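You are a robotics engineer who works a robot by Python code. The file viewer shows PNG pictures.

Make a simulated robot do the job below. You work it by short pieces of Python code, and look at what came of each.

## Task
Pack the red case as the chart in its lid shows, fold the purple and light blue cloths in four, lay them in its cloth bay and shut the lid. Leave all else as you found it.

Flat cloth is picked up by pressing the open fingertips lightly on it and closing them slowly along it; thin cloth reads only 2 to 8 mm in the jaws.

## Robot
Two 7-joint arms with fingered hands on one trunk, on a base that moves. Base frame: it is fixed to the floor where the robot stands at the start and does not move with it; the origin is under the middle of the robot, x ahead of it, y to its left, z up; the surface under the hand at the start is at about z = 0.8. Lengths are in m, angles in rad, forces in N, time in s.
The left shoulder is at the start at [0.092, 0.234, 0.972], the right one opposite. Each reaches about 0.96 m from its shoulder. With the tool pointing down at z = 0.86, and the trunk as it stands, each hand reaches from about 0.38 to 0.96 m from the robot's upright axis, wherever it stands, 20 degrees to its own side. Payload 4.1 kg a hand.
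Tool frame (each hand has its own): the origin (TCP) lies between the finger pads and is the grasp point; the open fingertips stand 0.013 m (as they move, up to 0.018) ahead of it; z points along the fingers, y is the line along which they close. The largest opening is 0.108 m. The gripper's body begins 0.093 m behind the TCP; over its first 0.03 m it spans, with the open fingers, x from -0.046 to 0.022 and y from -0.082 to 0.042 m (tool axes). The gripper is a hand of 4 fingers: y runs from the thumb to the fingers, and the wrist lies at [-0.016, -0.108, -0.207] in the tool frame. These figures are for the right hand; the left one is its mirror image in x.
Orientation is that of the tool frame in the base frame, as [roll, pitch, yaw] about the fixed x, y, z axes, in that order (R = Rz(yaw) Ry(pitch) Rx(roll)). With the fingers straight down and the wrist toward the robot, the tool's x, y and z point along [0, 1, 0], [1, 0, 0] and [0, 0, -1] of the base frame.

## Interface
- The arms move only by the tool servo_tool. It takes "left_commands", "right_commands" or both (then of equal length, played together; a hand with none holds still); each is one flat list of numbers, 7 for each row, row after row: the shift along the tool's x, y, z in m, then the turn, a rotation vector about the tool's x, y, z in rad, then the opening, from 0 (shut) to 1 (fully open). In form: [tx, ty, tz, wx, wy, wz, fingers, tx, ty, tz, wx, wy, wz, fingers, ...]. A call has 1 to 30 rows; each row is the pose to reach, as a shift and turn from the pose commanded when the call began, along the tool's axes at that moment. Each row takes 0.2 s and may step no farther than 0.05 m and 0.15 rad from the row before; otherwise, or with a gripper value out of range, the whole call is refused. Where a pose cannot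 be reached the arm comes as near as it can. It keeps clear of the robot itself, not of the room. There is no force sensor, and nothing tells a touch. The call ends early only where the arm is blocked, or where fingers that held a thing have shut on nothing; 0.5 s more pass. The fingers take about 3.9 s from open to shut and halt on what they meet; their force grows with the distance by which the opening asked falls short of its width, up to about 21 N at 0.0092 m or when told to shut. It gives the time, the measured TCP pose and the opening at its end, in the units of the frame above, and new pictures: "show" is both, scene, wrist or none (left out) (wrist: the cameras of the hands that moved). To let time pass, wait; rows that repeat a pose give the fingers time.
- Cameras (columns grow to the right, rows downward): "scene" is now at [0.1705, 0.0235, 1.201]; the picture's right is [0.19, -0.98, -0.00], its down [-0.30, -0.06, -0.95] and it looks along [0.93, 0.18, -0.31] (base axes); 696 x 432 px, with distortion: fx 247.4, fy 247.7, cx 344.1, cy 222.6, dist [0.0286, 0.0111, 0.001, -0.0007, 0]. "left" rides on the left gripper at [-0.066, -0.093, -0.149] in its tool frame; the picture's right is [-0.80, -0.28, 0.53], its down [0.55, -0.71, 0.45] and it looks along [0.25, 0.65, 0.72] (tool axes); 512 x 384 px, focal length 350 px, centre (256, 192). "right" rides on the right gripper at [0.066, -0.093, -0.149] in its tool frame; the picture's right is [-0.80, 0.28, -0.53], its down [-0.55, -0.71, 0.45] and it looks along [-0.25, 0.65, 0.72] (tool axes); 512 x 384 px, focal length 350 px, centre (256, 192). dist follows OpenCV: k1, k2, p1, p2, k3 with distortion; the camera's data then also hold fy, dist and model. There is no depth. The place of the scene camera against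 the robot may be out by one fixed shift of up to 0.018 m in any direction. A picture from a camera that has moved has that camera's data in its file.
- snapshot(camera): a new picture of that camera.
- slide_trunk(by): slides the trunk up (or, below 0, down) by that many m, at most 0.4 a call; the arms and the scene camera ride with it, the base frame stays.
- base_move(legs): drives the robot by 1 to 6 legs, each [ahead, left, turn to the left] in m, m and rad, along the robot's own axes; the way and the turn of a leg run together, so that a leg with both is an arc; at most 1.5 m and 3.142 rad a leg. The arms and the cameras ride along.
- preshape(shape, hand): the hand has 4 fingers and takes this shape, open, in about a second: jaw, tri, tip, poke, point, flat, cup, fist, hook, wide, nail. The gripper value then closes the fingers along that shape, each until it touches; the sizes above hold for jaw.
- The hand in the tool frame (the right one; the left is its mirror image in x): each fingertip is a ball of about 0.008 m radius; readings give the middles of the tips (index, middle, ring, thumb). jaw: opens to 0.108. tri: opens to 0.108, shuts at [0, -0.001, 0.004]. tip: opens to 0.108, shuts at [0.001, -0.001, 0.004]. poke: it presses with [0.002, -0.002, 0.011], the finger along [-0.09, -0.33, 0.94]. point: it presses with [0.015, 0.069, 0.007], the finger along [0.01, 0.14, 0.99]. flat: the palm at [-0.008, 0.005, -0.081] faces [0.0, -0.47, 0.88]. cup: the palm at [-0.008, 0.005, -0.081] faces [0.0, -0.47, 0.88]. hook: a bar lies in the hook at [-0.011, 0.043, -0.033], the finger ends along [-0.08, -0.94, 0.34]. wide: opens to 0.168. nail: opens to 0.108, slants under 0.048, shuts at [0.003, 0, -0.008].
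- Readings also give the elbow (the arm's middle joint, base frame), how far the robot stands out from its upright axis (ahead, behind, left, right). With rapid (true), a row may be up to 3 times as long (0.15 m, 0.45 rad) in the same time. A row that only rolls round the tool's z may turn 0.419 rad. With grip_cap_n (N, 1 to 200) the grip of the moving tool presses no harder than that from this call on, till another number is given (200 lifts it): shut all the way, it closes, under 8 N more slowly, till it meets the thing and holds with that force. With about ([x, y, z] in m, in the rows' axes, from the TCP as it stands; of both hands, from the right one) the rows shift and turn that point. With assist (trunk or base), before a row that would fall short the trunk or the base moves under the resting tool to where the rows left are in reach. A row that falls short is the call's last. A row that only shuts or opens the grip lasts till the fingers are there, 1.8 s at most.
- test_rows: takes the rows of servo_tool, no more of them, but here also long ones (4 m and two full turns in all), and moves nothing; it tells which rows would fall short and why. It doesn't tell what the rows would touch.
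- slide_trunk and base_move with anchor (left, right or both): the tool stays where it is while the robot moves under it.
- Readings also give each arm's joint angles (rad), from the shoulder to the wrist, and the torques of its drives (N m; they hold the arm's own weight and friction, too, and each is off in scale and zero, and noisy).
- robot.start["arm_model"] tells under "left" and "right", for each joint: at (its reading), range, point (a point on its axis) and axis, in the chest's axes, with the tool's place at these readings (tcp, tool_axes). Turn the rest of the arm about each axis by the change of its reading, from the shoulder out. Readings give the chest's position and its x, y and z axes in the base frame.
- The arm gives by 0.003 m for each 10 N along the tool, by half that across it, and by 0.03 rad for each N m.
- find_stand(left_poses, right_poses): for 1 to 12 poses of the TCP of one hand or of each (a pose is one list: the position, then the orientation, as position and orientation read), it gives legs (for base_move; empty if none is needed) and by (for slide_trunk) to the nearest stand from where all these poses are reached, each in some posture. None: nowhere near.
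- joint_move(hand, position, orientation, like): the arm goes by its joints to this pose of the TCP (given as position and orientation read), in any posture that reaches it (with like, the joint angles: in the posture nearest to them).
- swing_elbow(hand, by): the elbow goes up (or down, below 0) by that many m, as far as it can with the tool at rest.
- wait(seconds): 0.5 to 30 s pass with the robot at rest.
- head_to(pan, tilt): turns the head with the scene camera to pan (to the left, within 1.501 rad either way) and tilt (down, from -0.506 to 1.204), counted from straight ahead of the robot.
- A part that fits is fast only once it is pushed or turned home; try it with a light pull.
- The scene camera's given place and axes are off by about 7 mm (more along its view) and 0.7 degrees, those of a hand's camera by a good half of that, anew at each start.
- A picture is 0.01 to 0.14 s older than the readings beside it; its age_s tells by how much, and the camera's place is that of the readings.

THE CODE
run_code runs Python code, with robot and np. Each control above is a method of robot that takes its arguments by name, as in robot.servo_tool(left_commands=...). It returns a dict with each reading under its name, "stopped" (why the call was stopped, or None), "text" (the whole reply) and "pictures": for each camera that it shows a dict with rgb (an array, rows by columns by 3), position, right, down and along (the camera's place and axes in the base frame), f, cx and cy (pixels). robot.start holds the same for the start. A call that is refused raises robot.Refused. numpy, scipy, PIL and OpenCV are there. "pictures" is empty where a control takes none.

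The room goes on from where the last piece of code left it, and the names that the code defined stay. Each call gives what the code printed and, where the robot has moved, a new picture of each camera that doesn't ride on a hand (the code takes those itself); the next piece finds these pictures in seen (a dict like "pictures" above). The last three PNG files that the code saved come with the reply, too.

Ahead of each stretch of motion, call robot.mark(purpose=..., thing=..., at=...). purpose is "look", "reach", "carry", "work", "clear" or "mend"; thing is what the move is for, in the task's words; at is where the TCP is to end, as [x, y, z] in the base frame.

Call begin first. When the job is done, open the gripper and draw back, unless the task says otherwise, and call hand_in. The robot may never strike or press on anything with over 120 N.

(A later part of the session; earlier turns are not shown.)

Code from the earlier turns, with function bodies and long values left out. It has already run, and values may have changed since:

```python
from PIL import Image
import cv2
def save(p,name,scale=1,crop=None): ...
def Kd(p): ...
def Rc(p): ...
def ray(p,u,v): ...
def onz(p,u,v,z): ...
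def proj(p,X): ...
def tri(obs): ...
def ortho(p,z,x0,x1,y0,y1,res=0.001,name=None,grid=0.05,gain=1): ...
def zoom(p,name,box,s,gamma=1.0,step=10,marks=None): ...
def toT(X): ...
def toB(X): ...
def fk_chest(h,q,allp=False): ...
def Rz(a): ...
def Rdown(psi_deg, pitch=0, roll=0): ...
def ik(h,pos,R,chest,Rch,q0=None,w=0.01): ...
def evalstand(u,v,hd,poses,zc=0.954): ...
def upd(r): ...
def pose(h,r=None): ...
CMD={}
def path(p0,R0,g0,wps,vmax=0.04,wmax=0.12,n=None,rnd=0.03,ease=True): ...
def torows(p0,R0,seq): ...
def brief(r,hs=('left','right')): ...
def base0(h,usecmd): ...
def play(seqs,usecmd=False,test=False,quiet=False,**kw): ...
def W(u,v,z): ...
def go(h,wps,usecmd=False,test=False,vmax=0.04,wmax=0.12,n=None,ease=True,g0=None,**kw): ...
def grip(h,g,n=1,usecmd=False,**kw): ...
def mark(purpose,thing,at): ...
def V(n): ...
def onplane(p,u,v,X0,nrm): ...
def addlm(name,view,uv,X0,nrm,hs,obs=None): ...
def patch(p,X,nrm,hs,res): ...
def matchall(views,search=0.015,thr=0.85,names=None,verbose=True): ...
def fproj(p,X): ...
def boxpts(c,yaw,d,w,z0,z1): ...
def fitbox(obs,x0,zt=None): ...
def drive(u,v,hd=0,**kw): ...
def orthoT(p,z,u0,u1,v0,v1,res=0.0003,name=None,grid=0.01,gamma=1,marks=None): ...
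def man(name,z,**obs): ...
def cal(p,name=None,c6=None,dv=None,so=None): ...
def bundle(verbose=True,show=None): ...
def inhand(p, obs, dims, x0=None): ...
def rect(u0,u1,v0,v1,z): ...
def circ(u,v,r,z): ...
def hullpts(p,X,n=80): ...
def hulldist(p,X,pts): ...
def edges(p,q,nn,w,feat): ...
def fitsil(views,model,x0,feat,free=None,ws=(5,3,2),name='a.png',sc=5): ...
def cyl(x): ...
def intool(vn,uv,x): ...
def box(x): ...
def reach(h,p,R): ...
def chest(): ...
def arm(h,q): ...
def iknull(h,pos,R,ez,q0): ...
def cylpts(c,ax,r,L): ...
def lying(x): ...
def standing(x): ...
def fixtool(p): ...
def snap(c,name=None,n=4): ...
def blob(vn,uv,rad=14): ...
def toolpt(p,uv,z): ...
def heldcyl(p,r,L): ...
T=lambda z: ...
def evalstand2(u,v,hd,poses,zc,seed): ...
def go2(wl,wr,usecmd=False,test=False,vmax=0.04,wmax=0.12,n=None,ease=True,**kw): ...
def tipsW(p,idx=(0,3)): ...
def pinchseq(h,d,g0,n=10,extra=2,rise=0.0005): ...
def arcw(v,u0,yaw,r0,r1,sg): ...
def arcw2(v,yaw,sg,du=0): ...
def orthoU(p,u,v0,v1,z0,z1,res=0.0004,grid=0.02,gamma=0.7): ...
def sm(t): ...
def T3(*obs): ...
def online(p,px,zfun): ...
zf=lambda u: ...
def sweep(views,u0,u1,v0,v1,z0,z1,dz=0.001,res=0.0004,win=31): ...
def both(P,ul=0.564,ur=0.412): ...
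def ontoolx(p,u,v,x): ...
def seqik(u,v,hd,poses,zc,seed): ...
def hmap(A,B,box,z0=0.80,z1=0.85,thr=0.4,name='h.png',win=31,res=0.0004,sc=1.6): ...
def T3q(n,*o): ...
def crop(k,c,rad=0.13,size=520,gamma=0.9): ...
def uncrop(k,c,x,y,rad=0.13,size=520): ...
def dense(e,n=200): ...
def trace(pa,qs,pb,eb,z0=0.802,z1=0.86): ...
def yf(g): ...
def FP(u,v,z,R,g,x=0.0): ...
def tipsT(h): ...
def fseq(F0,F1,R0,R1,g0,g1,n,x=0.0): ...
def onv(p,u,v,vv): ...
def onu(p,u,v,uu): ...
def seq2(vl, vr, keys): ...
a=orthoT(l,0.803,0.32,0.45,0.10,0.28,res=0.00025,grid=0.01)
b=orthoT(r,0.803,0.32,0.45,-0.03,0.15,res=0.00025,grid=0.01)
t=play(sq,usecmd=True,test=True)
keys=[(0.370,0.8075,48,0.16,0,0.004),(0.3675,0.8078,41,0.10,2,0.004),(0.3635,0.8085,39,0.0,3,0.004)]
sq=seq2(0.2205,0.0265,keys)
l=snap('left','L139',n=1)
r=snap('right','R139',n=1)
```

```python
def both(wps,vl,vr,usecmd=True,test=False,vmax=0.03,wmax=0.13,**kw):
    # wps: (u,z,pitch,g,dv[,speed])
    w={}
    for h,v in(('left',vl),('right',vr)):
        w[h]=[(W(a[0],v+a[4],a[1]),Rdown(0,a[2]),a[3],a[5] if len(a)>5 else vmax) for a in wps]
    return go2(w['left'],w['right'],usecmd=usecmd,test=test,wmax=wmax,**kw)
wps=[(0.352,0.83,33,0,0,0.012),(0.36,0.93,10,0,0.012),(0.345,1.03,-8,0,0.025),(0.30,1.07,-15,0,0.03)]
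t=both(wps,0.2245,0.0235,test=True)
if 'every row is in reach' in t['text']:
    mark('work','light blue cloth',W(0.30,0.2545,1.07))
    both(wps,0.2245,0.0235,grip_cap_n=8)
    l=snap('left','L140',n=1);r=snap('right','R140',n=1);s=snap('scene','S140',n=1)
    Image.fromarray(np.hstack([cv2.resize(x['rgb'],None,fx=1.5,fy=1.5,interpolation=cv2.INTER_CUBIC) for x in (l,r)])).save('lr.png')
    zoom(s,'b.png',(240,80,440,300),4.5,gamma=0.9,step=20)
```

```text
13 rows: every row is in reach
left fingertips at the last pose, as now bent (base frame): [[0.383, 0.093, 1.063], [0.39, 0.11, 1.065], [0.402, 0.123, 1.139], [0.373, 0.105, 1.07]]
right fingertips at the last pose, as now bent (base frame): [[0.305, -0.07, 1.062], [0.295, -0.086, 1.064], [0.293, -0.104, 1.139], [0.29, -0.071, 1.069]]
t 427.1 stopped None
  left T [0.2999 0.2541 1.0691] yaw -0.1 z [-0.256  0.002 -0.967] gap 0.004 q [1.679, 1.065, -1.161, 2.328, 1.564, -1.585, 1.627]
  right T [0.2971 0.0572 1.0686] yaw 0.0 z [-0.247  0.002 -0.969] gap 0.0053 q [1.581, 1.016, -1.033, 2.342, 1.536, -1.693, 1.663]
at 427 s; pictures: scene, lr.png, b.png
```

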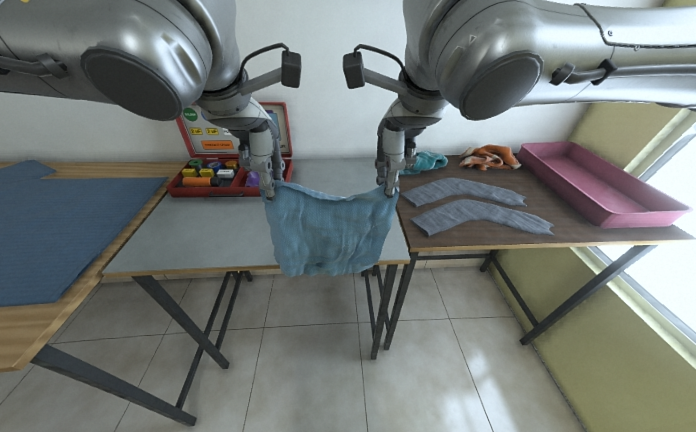

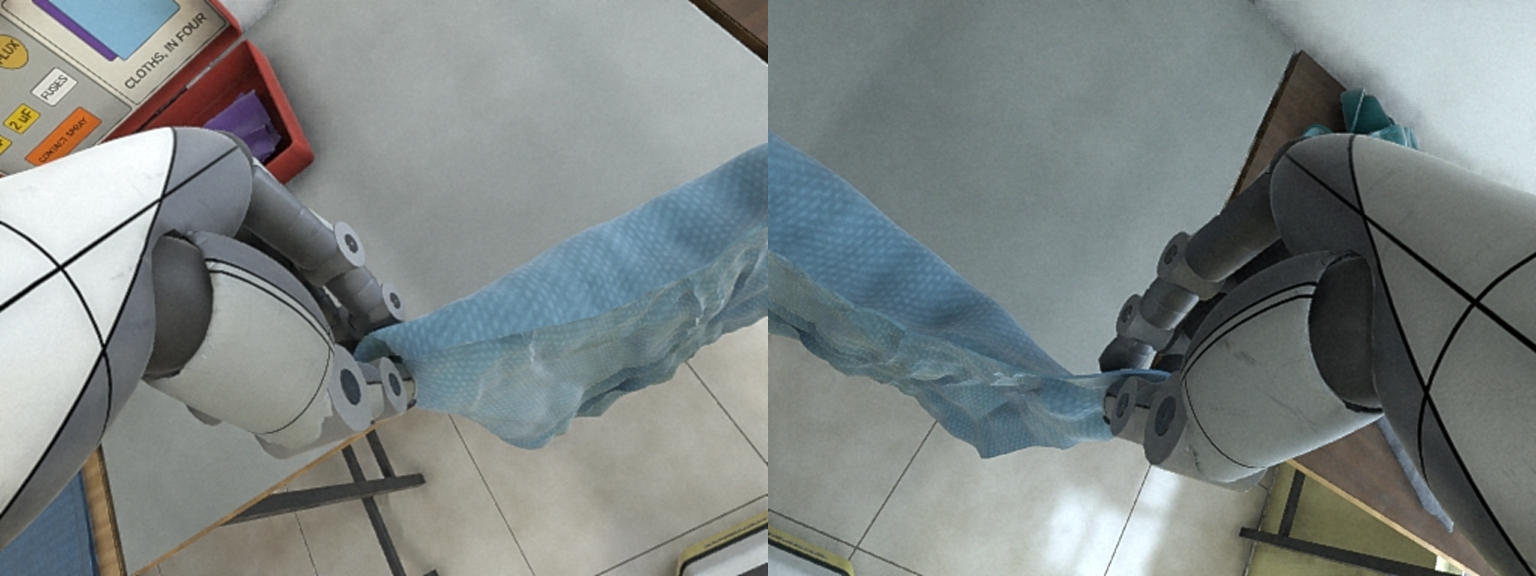

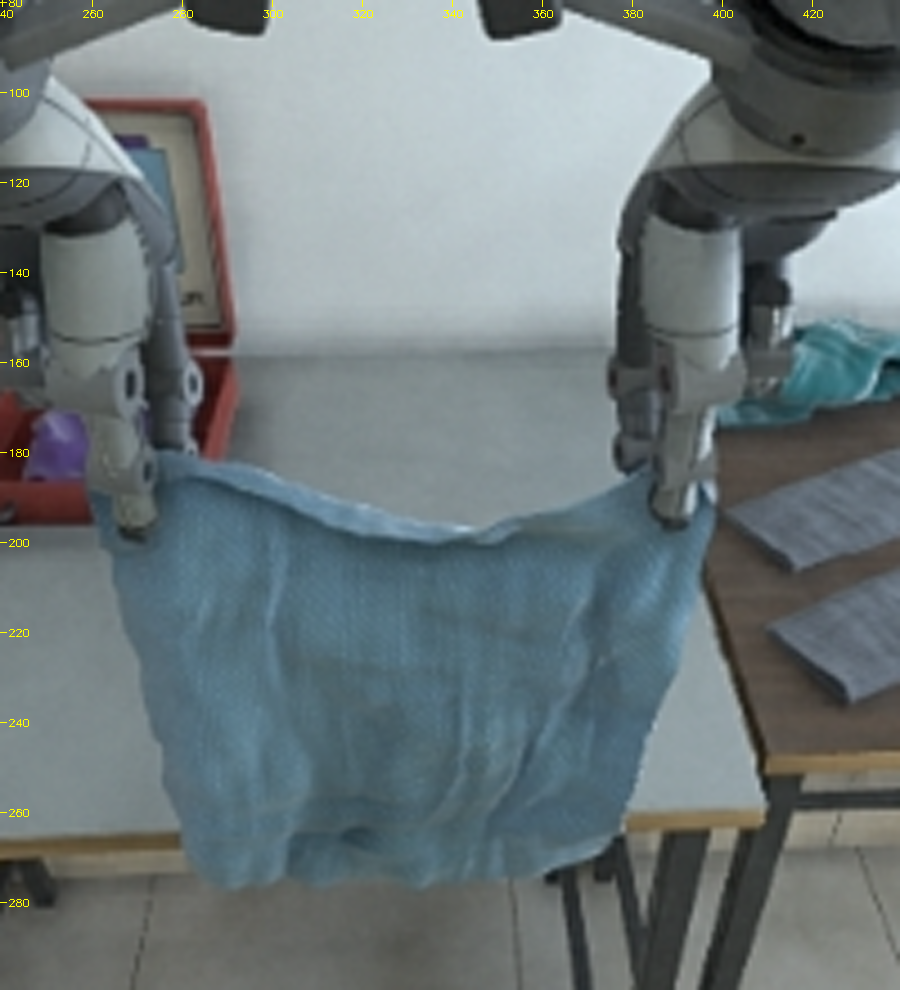

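```python
for q in [(290,276),(330,276),(355,274),(377,265),(281,268)]: print(q,onu(s,*q,0.30),onu(s,*q,0.28),onu(s,*q,0.32))
zoom(l,'a.png',(250,130,512,330),3.8,gamma=0.8,step=20)
zoom(r,'b.png',(0,130,262,330),3.8,gamma=0.8,step=20)
zoom(s,'c.png',(265,225,395,290),8,gamma=0.9,step=10)
```

```text
(290, 276) [0.3    0.2532 0.8286] [0.28   0.2467 0.8568] [0.32   0.2597 0.8004]
(330, 276) [0.3    0.161  0.8229] [0.28   0.1599 0.8514] [0.32   0.1621 0.7943]
(355, 274) [0.3    0.1024 0.8274] [0.28   0.1048 0.8557] [0.32   0.1001 0.7991]
(377, 265) [0.3    0.0536 0.859 ] [0.28   0.0588 0.8854] [0.32   0.0484 0.8325]
(281, 268) [0.3    0.2685 0.8599] [0.28   0.2611 0.8863] [0.32   0.2759 0.8335]
at 427 s; pictures: a.png, b.png, c.png
```

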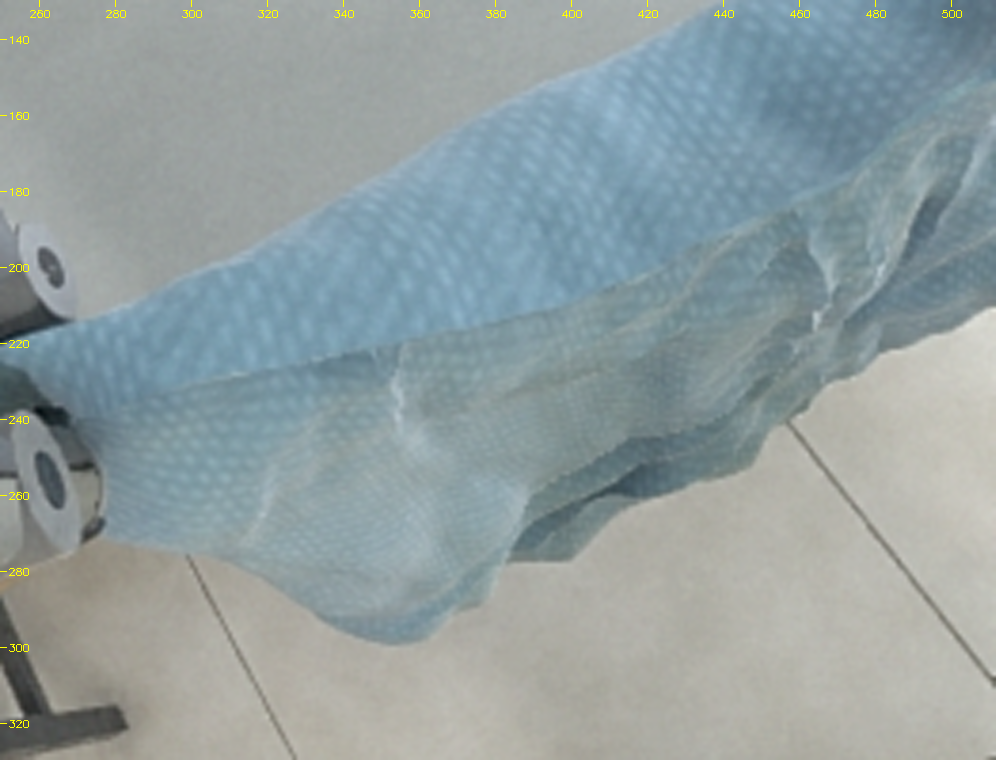

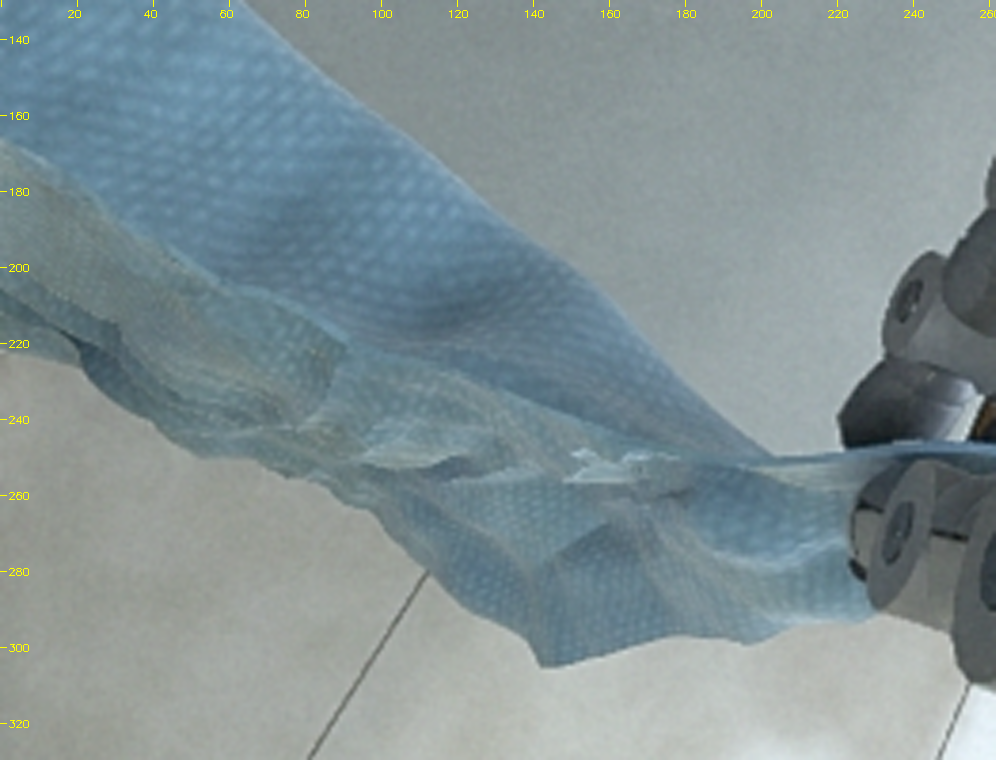

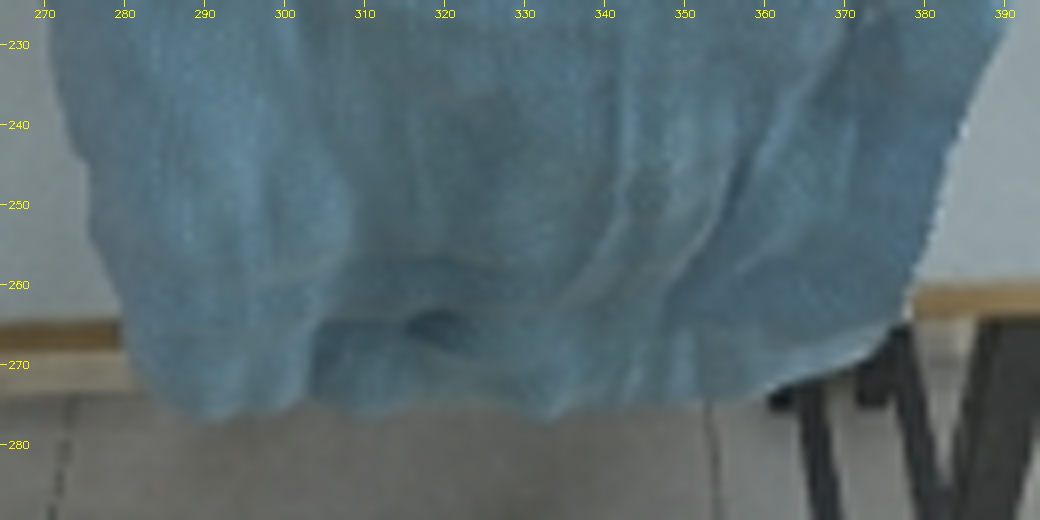

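```python
VL,VR=0.2572,0.0508
wps=[(0.295,1.02,-22,0,0,0.02),(0.31,0.945,-25,0,0,0.025),(0.37,0.925,-28,0,0,0.022),(0.47,0.915,-28,0,0,0.022),(0.54,0.91,-22,0,0,0.018),(0.572,0.91,-15,0,0,0.014)]
t=both(wps,VL,VR,test=True)
if 'every row is in reach' in t['text']:
    mark('work','light blue cloth',W(0.572,VL,0.91))
    both(wps,VL,VR)
    l=snap('left','L141',n=1);r=snap('right','R141',n=1);s=snap('scene','S141',n=1)
    Image.fromarray(np.hstack([cv2.resize(x['rgb'],None,fx=1.5,fy=1.5,interpolation=cv2.INTER_CUBIC) for x in (l,r)])).save('lr.png')
    zoom(s,'b.png',(260,150,410,280),7,gamma=0.9,step=10)
    orthoT(s,0.804,0.33,0.62,-0.03,0.33,res=0.0004,grid=0.02,name='o.png')
```

```text
21 rows: every row is in reach
left fingertips at the last pose, as now bent (base frame): [[0.631, -0.019, 0.904], [0.638, 0.0, 0.905], [0.651, 0.012, 0.98], [0.623, -0.006, 0.909]]
right fingertips at the last pose, as now bent (base frame): [[0.55, -0.187, 0.905], [0.542, -0.204, 0.907], [0.54, -0.222, 0.981], [0.536, -0.188, 0.912]]
t 434.4 stopped None
  left T [0.5726 0.2573 0.91  ] yaw 0.1 z [-0.256  0.002 -0.967] gap 0.0 q [1.468, 0.646, -1.351, 1.337, 1.262, -1.265, 1.037]
  right T [0.5704 0.0517 0.9114] yaw -0.2 z [-0.247 -0.002 -0.969] gap 0.0056 q [1.417, 0.644, -1.265, 1.363, 1.192, -1.326, 1.047]
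at 435 s; pictures: scene, lr.png, b.png, o.png
```

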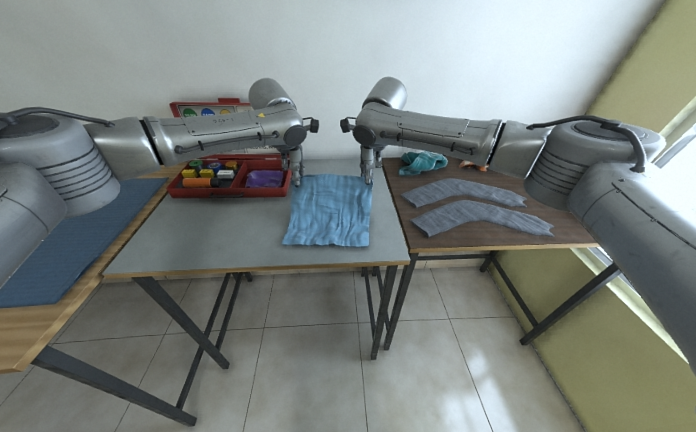

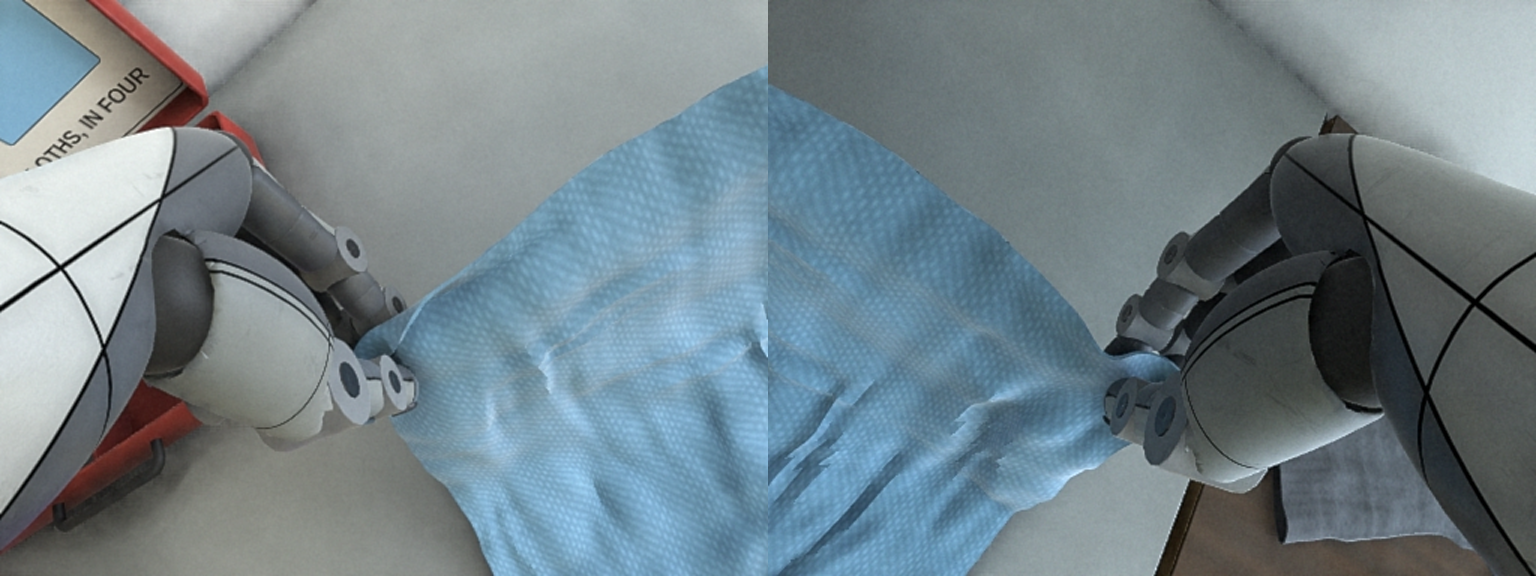

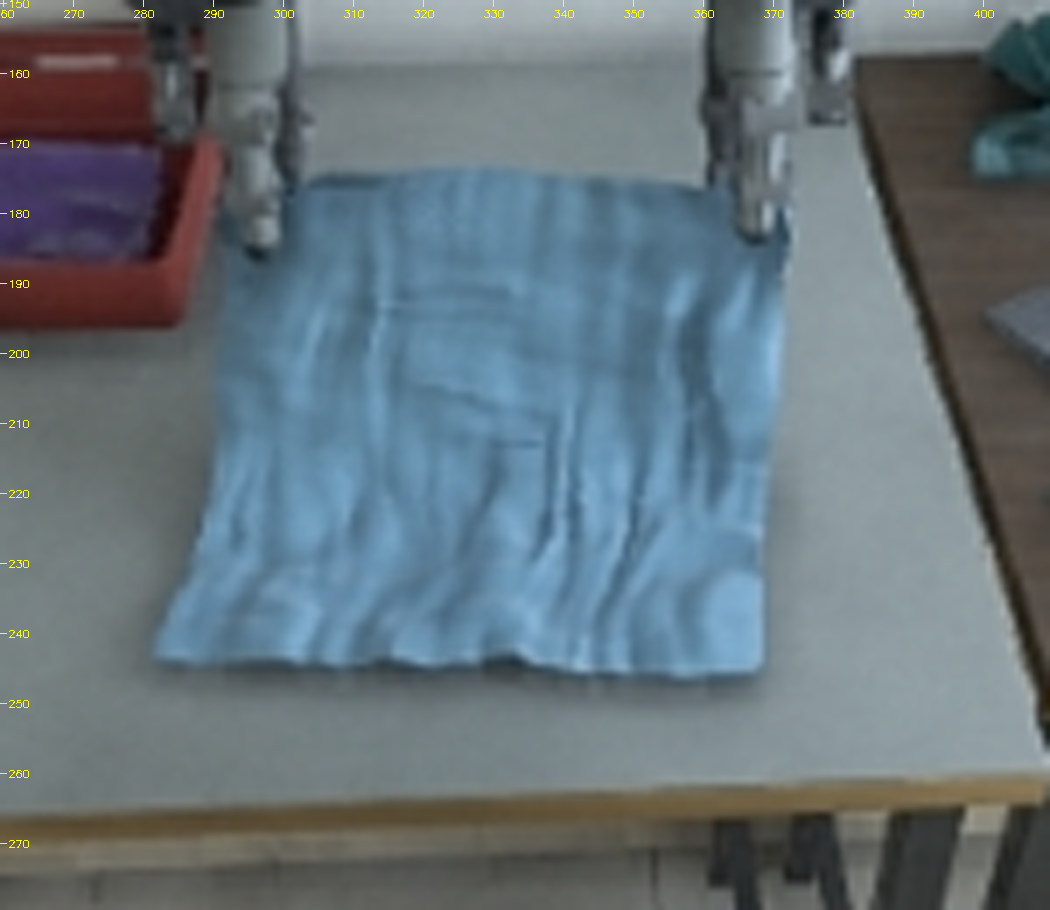

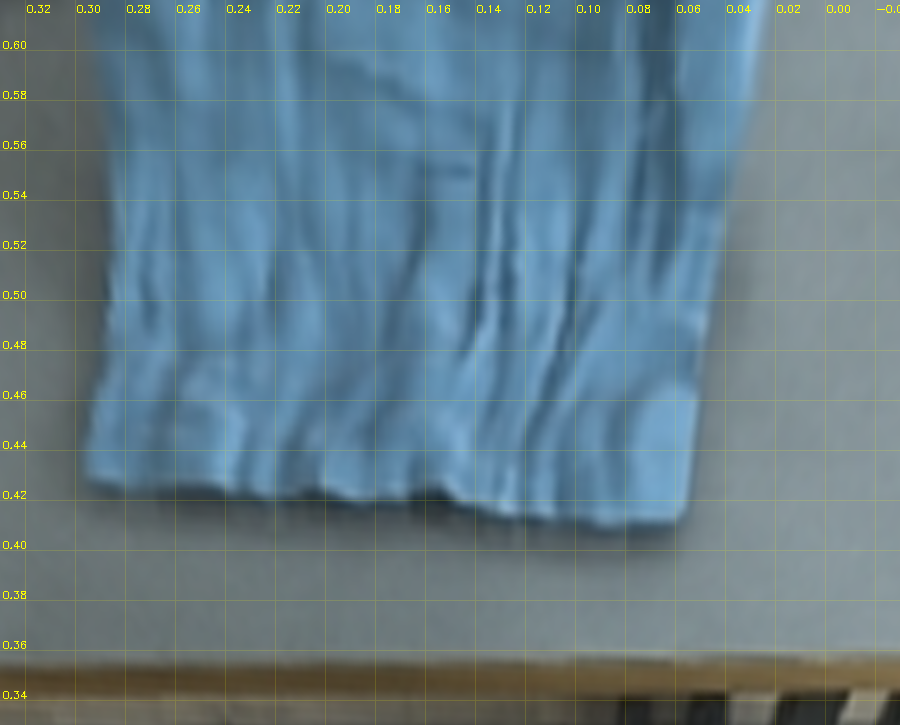

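```python
def arc(vs,uend):
    v0,v1=vs
    return [(W(0.535+(uend-0.443)*0.4,v0+(v1-v0)*0.35,0.903),Rdown(-1,0),0,0.018),(W(0.487+(uend-0.443)*0.8,v0+(v1-v0)*0.75,0.882),Rdown(-3,17),0,0.018),(W(uend+0.008,v1,0.858),Rdown(-4,30),0,0.014),(W(uend-0.002,v1,0.843),Rdown(-4,35),0,0.008)]
wl=arc((VL,0.2745),0.451);wr=arc((VR,0.0705),0.436)
t=go2(wl,wr,usecmd=True,test=True)
if 'every row is in reach' in t['text']:
    mark('work','light blue cloth',wl[-1][0])
    go2(wl,wr,usecmd=True)
    l=snap('left','L142',n=1);r=snap('right','R142',n=1);s=snap('scene','S142',n=1)
    Image.fromarray(np.hstack([cv2.resize(x['rgb'],None,fx=1.5,fy=1.5,interpolation=cv2.INTER_CUBIC) for x in (l,r)])).save('lr.png')
    zoom(s,'b.png',(260,170,410,280),7,gamma=0.9,step=10)
    a=orthoT(l,0.805,0.37,0.55,0.14,0.33,res=0.0003,grid=0.01)
    b=orthoT(r,0.805,0.37,0.55,0.02,0.21,res=0.0003,grid=0.01)
    Image.fromarray(np.hstack([a,b])).save('o.png')
```

```text
13 rows: every row is in reach
left fingertips at the last pose, as now bent (base frame): [[0.527, 0.047, 0.843], [0.534, 0.065, 0.844], [0.497, 0.106, 0.898], [0.52, 0.06, 0.838]]
right fingertips at the last pose, as now bent (base frame): [[0.436, -0.113, 0.845], [0.425, -0.129, 0.846], [0.371, -0.118, 0.898], [0.421, -0.113, 0.839]]
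t 438.6 stopped None
  left T [0.4497 0.2744 0.8425] yaw -3.8 z [ 0.575 -0.037 -0.817] gap 0.0 q [0.976, 0.89, -1.527, 2.046, -0.297, -1.295, 1.836]
  right T [0.4328 0.0716 0.8435] yaw -4.1 z [ 0.582 -0.042 -0.812] gap 0.004 q [1.037, 0.728, -1.592, 2.053, -0.234, -1.613, 1.885]
at 439 s; pictures: scene, lr.png, b.png, o.png
```

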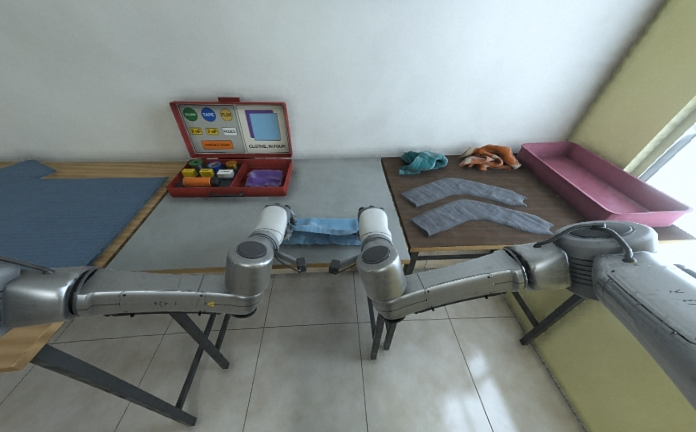

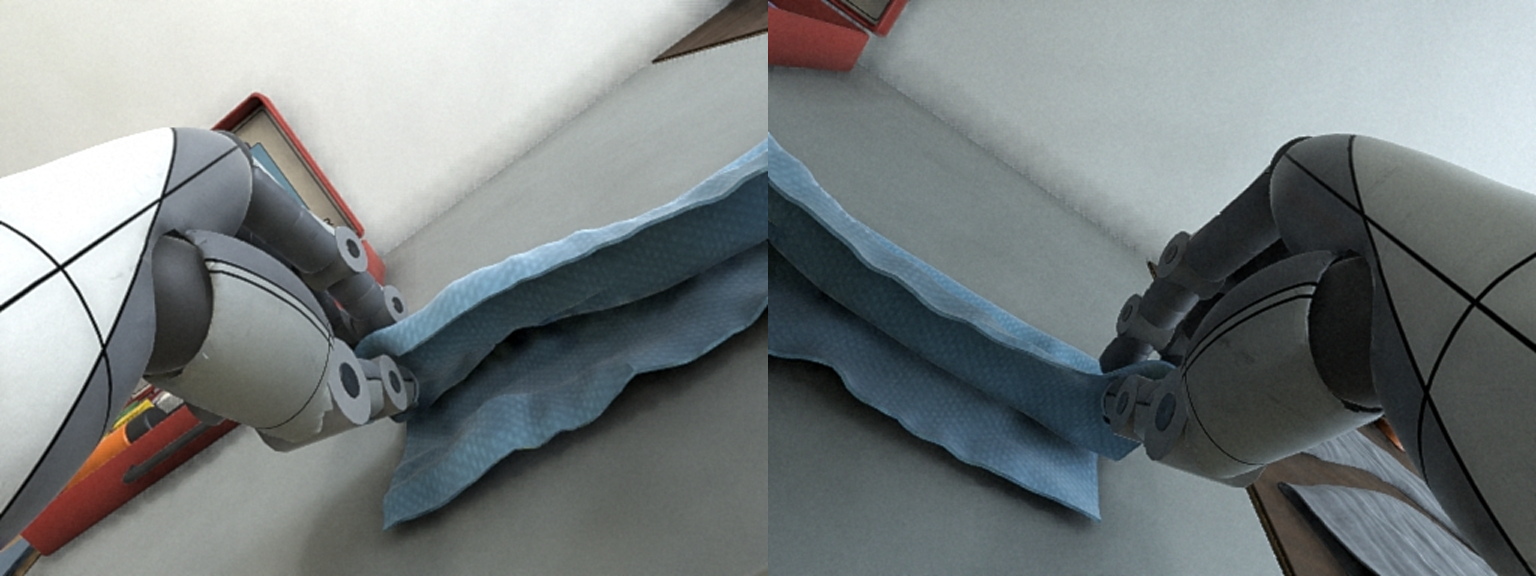

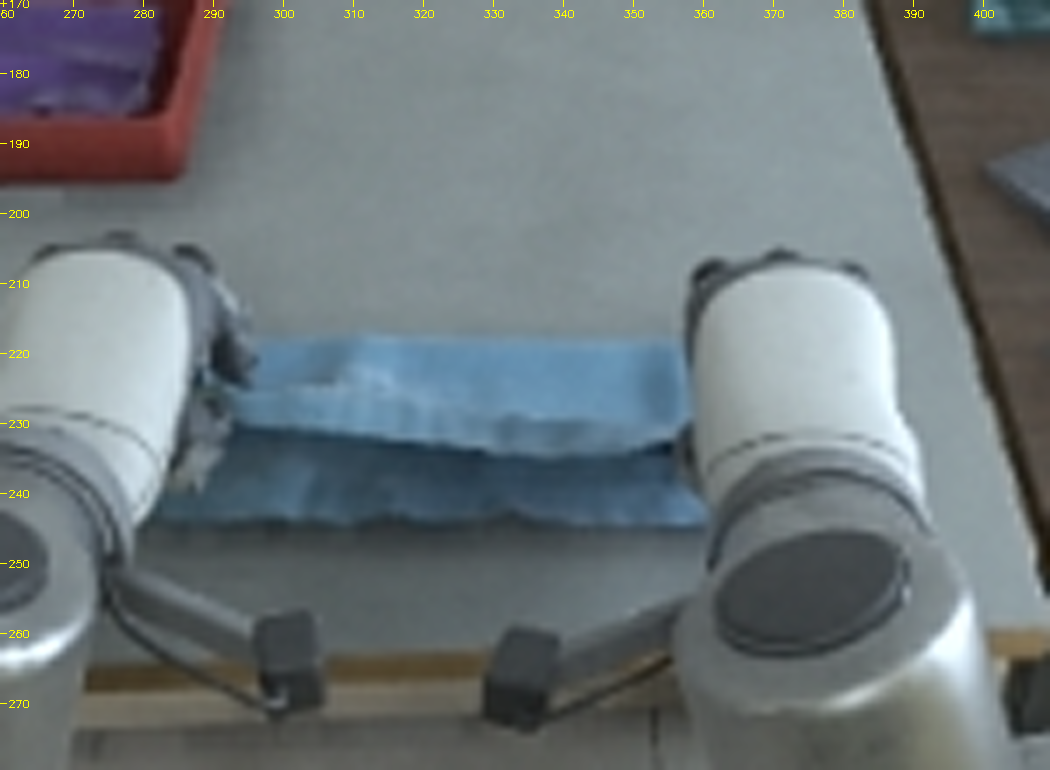

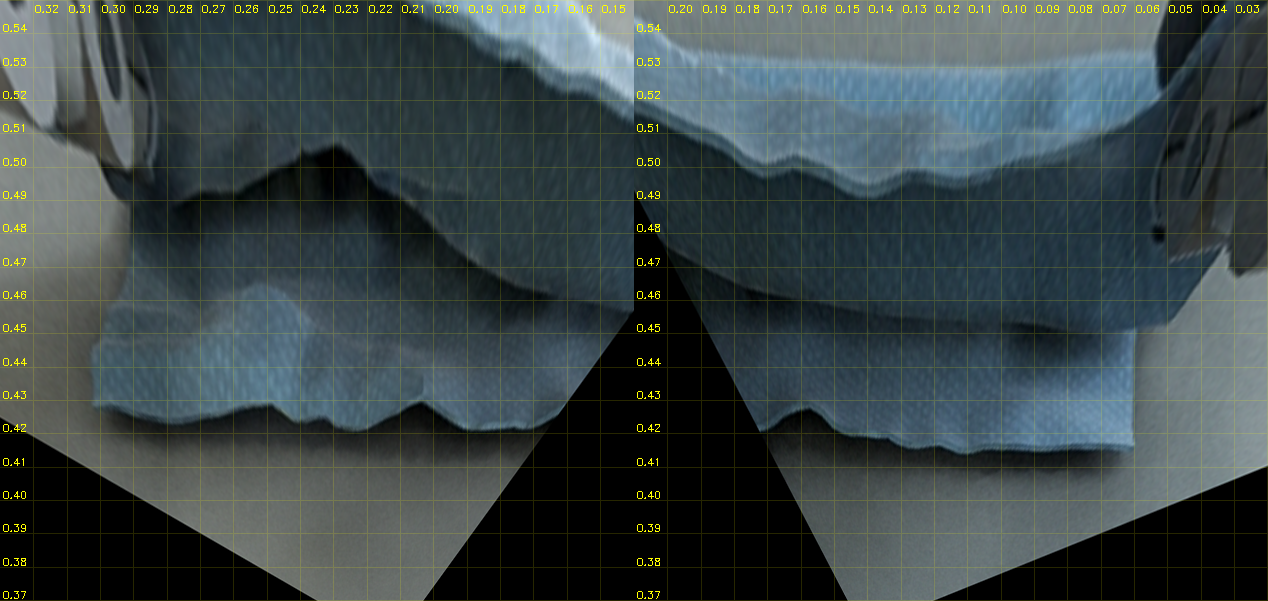

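```python
for z in (0.805,0.81,0.815,0.82,0.825):
    print(z,'scene crease',toT(onz(s,335,218.3,z)).round(3),'R crease',toT(onz(r,150,196,z)).round(3),'| lower edge S',toT(onz(s,335,243.3,z)).round(3),'R valley',toT(onz(r,140,255,z)).round(3))
for z in (0.83,0.84,0.85,0.86):
    print(z,'top edge S',toT(onz(s,337,234.5,z)).round(3),toT(onz(s,310,232,z)).round(3),'R',toT(onz(r,80,180,z)).round(3),'L',toT(onz(l,400,166,z)).round(3))
zoom(r,'b.png',(0,80,280,370),3.4,gamma=0.7,step=20)
zoom(l,'a.png',(230,80,512,370),3.4,gamma=0.7,step=20)
```

```text
0.805 scene crease [0.522 0.147 0.805] R crease [0.54  0.12  0.805] | lower edge S [0.419 0.148 0.805] R valley [0.457 0.114 0.805]
0.81 scene crease [0.516 0.147 0.81 ] R crease [0.528 0.121 0.81 ] | lower edge S [0.414 0.148 0.81 ] R valley [0.449 0.115 0.81 ]
0.815 scene crease [0.511 0.147 0.815] R crease [0.516 0.122 0.815] | lower edge S [0.41  0.148 0.815] R valley [0.441 0.117 0.815]
0.82 scene crease [0.505 0.147 0.82 ] R crease [0.504 0.124 0.82 ] | lower edge S [0.405 0.148 0.82 ] R valley [0.432 0.118 0.82 ]
0.825 scene crease [0.499 0.147 0.825] R crease [0.491 0.125 0.825] | lower edge S [0.401 0.148 0.825] R valley [0.424 0.12  0.825]
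0.83 top edge S [0.428 0.142 0.83 ] [0.441 0.216 0.83 ] R [0.451 0.161 0.83 ] L [0.469 0.185 0.83 ]
0.84 top edge S [0.418 0.142 0.84 ] [0.431 0.214 0.84 ] R [0.43  0.159 0.84 ] L [0.444 0.19  0.84 ]
0.85 top edge S [0.409 0.142 0.85 ] [0.421 0.213 0.85 ] R [0.409 0.157 0.85 ] L [0.42  0.194 0.85 ]
0.86 top edge S [0.399 0.142 0.86 ] [0.411 0.211 0.86 ] R [0.388 0.155 0.86 ] L [0.396 0.199 0.86 ]
at 439 s; pictures: b.png, a.png
```

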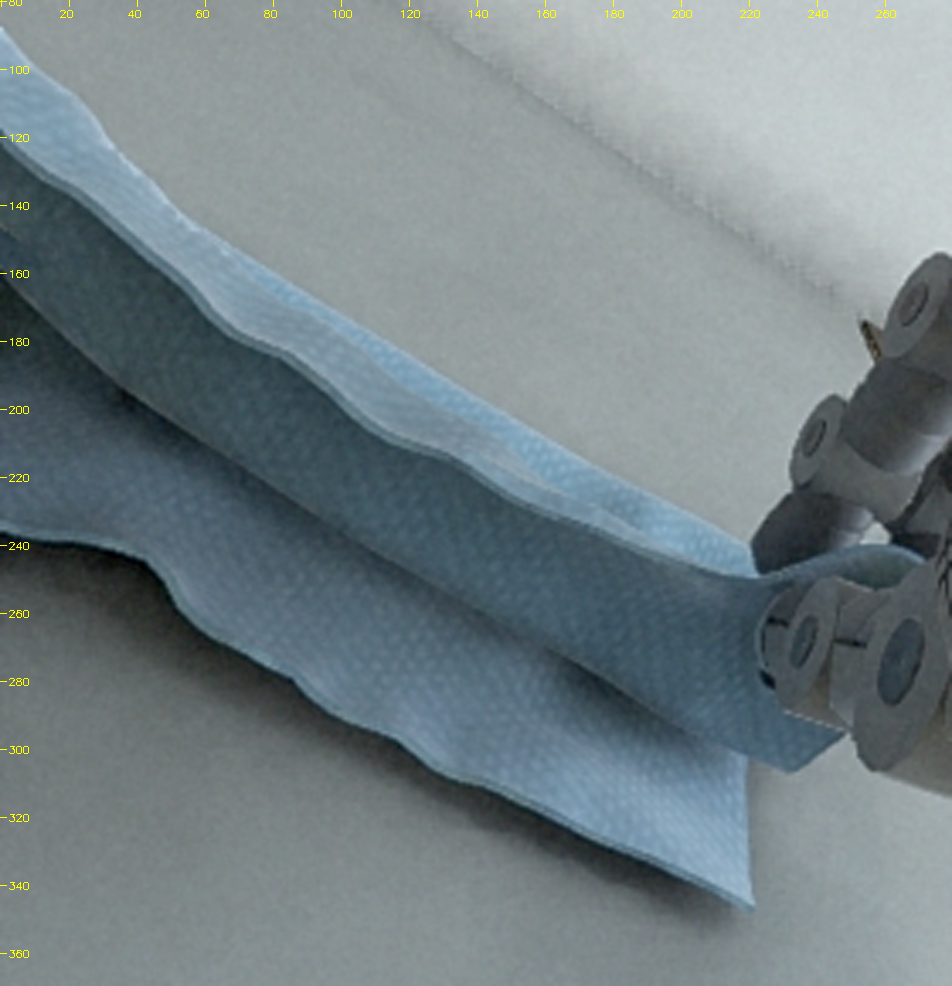

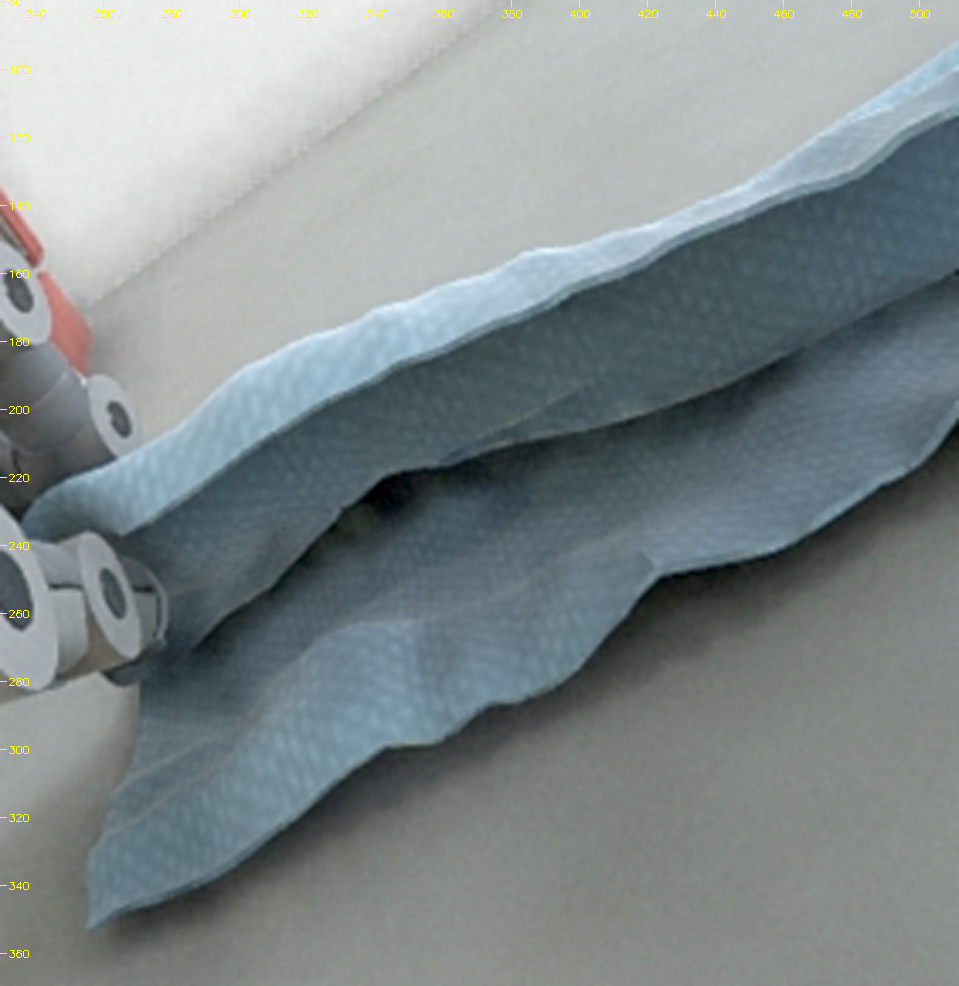

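```python
def arc2(v,du):
    P=[(0.452,0.868,25,0.016),(0.50,0.897,10,0.02),(0.552,0.900,-3,0.02),(0.574,0.884,-3,0.014),(0.546,0.887,10,0.016),(0.50,0.879,22,0.018),(0.462,0.858,32,0.015),(0.441,0.84,35,0.009)]
    return [(W(a+du,v-0.07*(a-0.44),z),Rdown(-3,p),0,sp) for a,z,p,sp in P]
wl=arc2(0.2765,0.011);wr=arc2(0.0735,0.0)
t=go2(wl,wr,usecmd=True,test=True)
if 'every row is in reach' in t['text']:
    mark('work','light blue cloth',wl[-1][0])
    go2(wl,wr,usecmd=True)
    l=snap('left','L143',n=1);r=snap('right','R143',n=1);s=snap('scene','S143',n=1)
    Image.fromarray(np.hstack([cv2.resize(x['rgb'],None,fx=1.5,fy=1.5,interpolation=cv2.INTER_CUBIC) for x in (l,r)])).save('lr.png')
    zoom(s,'b.png',(260,170,410,280),7,gamma=0.9,step=10)
    a=orthoT(l,0.805,0.37,0.55,0.14,0.33,res=0.0003,grid=0.01)
    b=orthoT(r,0.805,0.37,0.55,0.02,0.21,res=0.0003,grid=0.01)
    Image.fromarray(np.hstack([a,b])).save('o.png')
```

```text
22 rows: every row is in reach
left fingertips at the last pose, as now bent (base frame): [[0.53, 0.048, 0.84], [0.538, 0.065, 0.841], [0.499, 0.106, 0.895], [0.524, 0.061, 0.835]]
right fingertips at the last pose, as now bent (base frame): [[0.444, -0.113, 0.842], [0.433, -0.13, 0.842], [0.378, -0.119, 0.895], [0.43, -0.114, 0.836]]
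t 443.5 stopped None
  left T [0.4524 0.2768 0.8396] yaw -2.7 z [ 0.573 -0.027 -0.819] gap 0.0 q [0.969, 0.881, -1.522, 2.033, -0.293, -1.304, 1.836]
  right T [0.4392 0.0744 0.8396] yaw -2.7 z [ 0.581 -0.032 -0.813] gap 0.0028 q [1.03, 0.726, -1.583, 2.028, -0.243, -1.569, 1.873]
at 443 s; pictures: scene, lr.png, b.png, o.png
```

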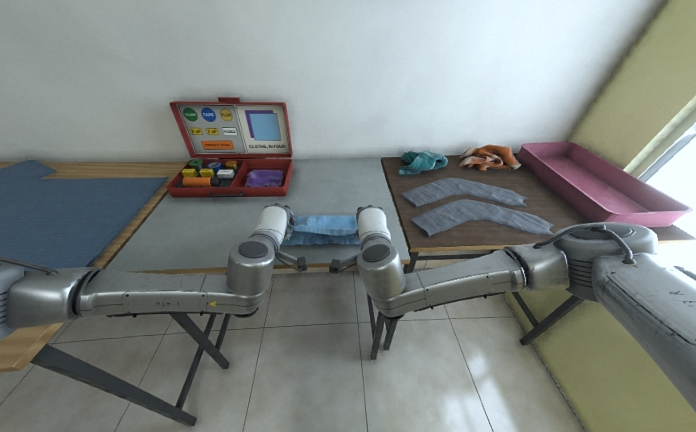

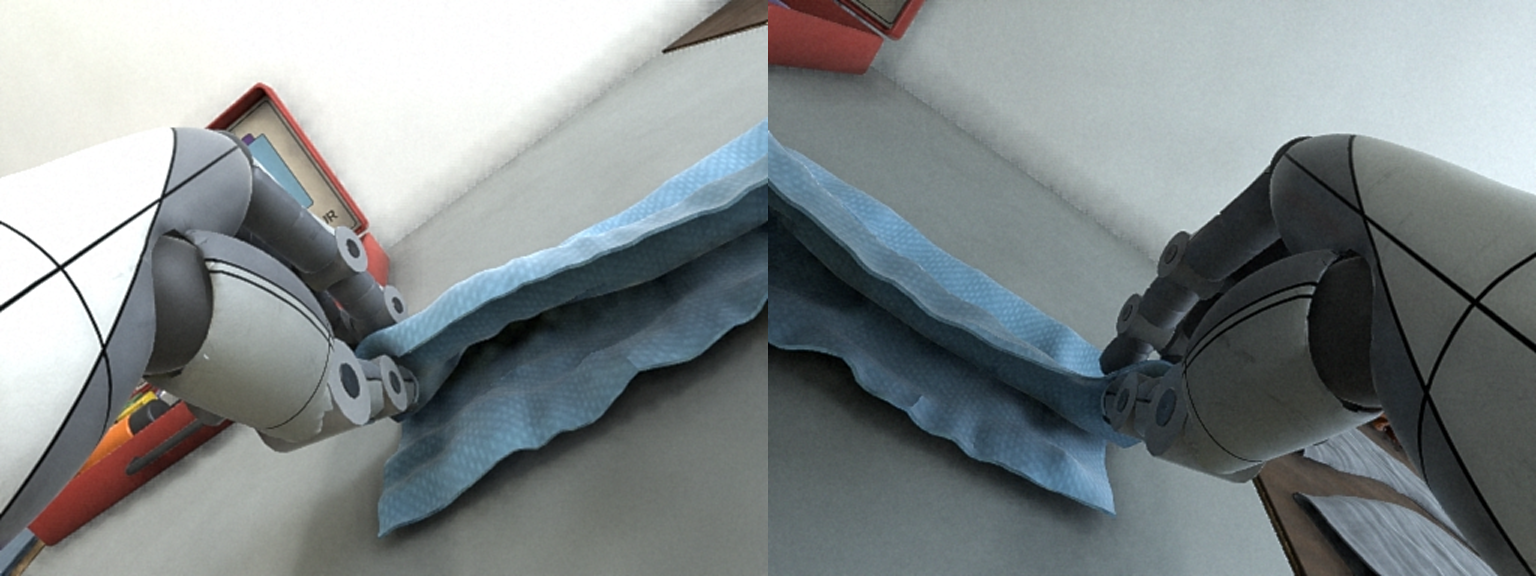

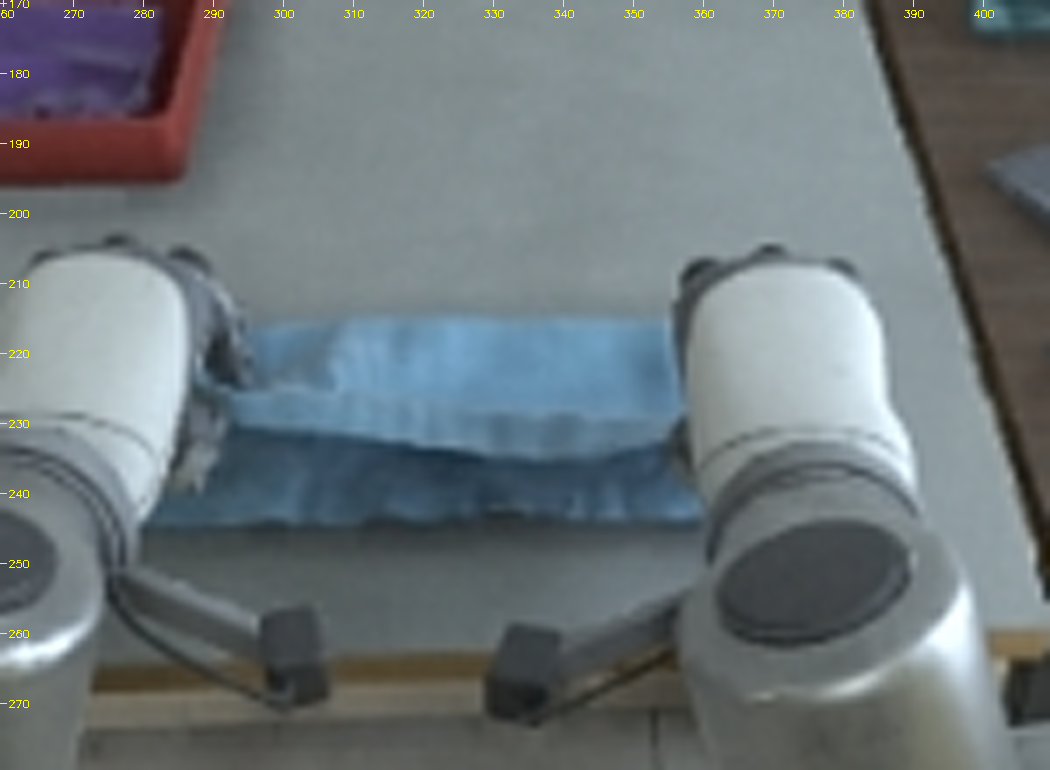

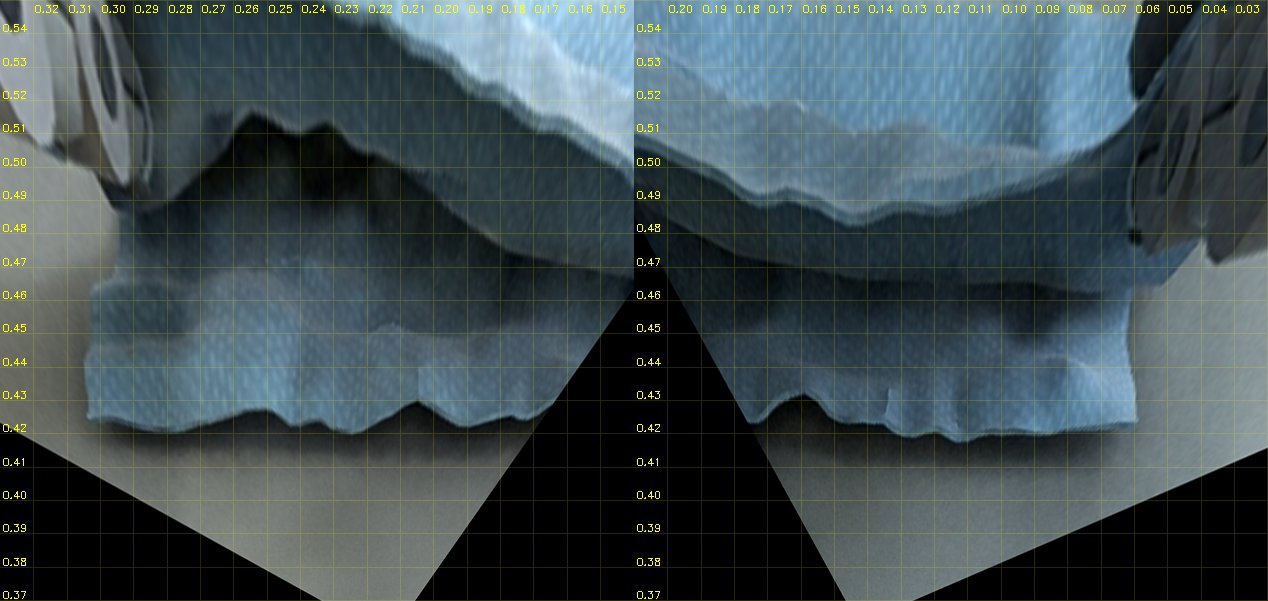

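```python
sq={}
for h,u,v in(('left',0.4525,0.277),('right',0.4425,0.0735)):
    R35=Rdown(-3,35)
    a=path(*CMD[h],0.0,[(FP(u,v,0.8265,R35,0.0),R35,0.0,0.006)],n=4)
    a+=fseq((u,v,0.8265),(u,v,0.825),R35,Rdown(-3,19),0.0,0.16,4)
    a+=fseq((u,v,0.825),(u,v,0.8235),Rdown(-3,19),Rdown(-3,9),0.16,0.40,5)
    sq[h]=a
mark('work','light blue cloth',sq['left'][-1][0])
play(sq,usecmd=True)
mark('clear','light blue cloth',W(0.42,0.277,0.885))
go2([(W(0.419,0.279,0.84),Rdown(-3,7),0.44,0.012),(W(0.42,0.28,0.885),Rdown(-10,3),0.46,0.025)],[(W(0.409,0.072,0.84),Rdown(-3,7),0.42,0.012),(W(0.405,0.06,0.89),Rdown(0,3),0.42,0.025)],usecmd=True)
l=snap('left','L144');r=snap('right','R144');s=snap('scene','S144')
Image.fromarray(np.hstack([cv2.resize(x['rgb'],None,fx=1.5,fy=1.5,interpolation=cv2.INTER_CUBIC) for x in (l,r)])).save('lr.png')
zoom(s,'b.png',(260,170,410,280),7,gamma=0.9,step=10)
a=orthoT(l,0.807,0.37,0.57,0.12,0.33,res=0.0003,grid=0.01)
b=orthoT(r,0.807,0.37,0.57,0.02,0.23,res=0.0003,grid=0.01)
Image.fromarray(np.hstack([a,b])).save('o.png')
```

```text
t 446.6 stopped None
  left T [0.4232 0.2785 0.8232] yaw -2.8 z [ 0.162 -0.004 -0.987] gap 0.0384 q [1.121, 0.925, -1.492, 2.128, 0.344, -1.285, 1.667]
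  right T [0.4115 0.0762 0.8227] yaw -3.1 z [ 0.166 -0.014 -0.986] gap 0.0415 q [1.089, 0.757, -1.429, 2.115, 0.337, -1.534, 1.737]
t 448.2 stopped None
  left T [0.4207 0.28   0.8855] yaw -10.0 z [ 0.054 -0.007 -0.999] gap 0.0471 q [1.257, 1.012, -1.438, 2.173, 0.651, -1.196, 1.475]
  right T [0.403  0.0619 0.8902] yaw -0.1 z [ 0.06  -0.003 -0.998] gap 0.044 q [1.185, 0.857, -1.318, 2.208, 0.616, -1.527, 1.632]
at 448 s; pictures: scene, lr.png, b.png, o.png
```

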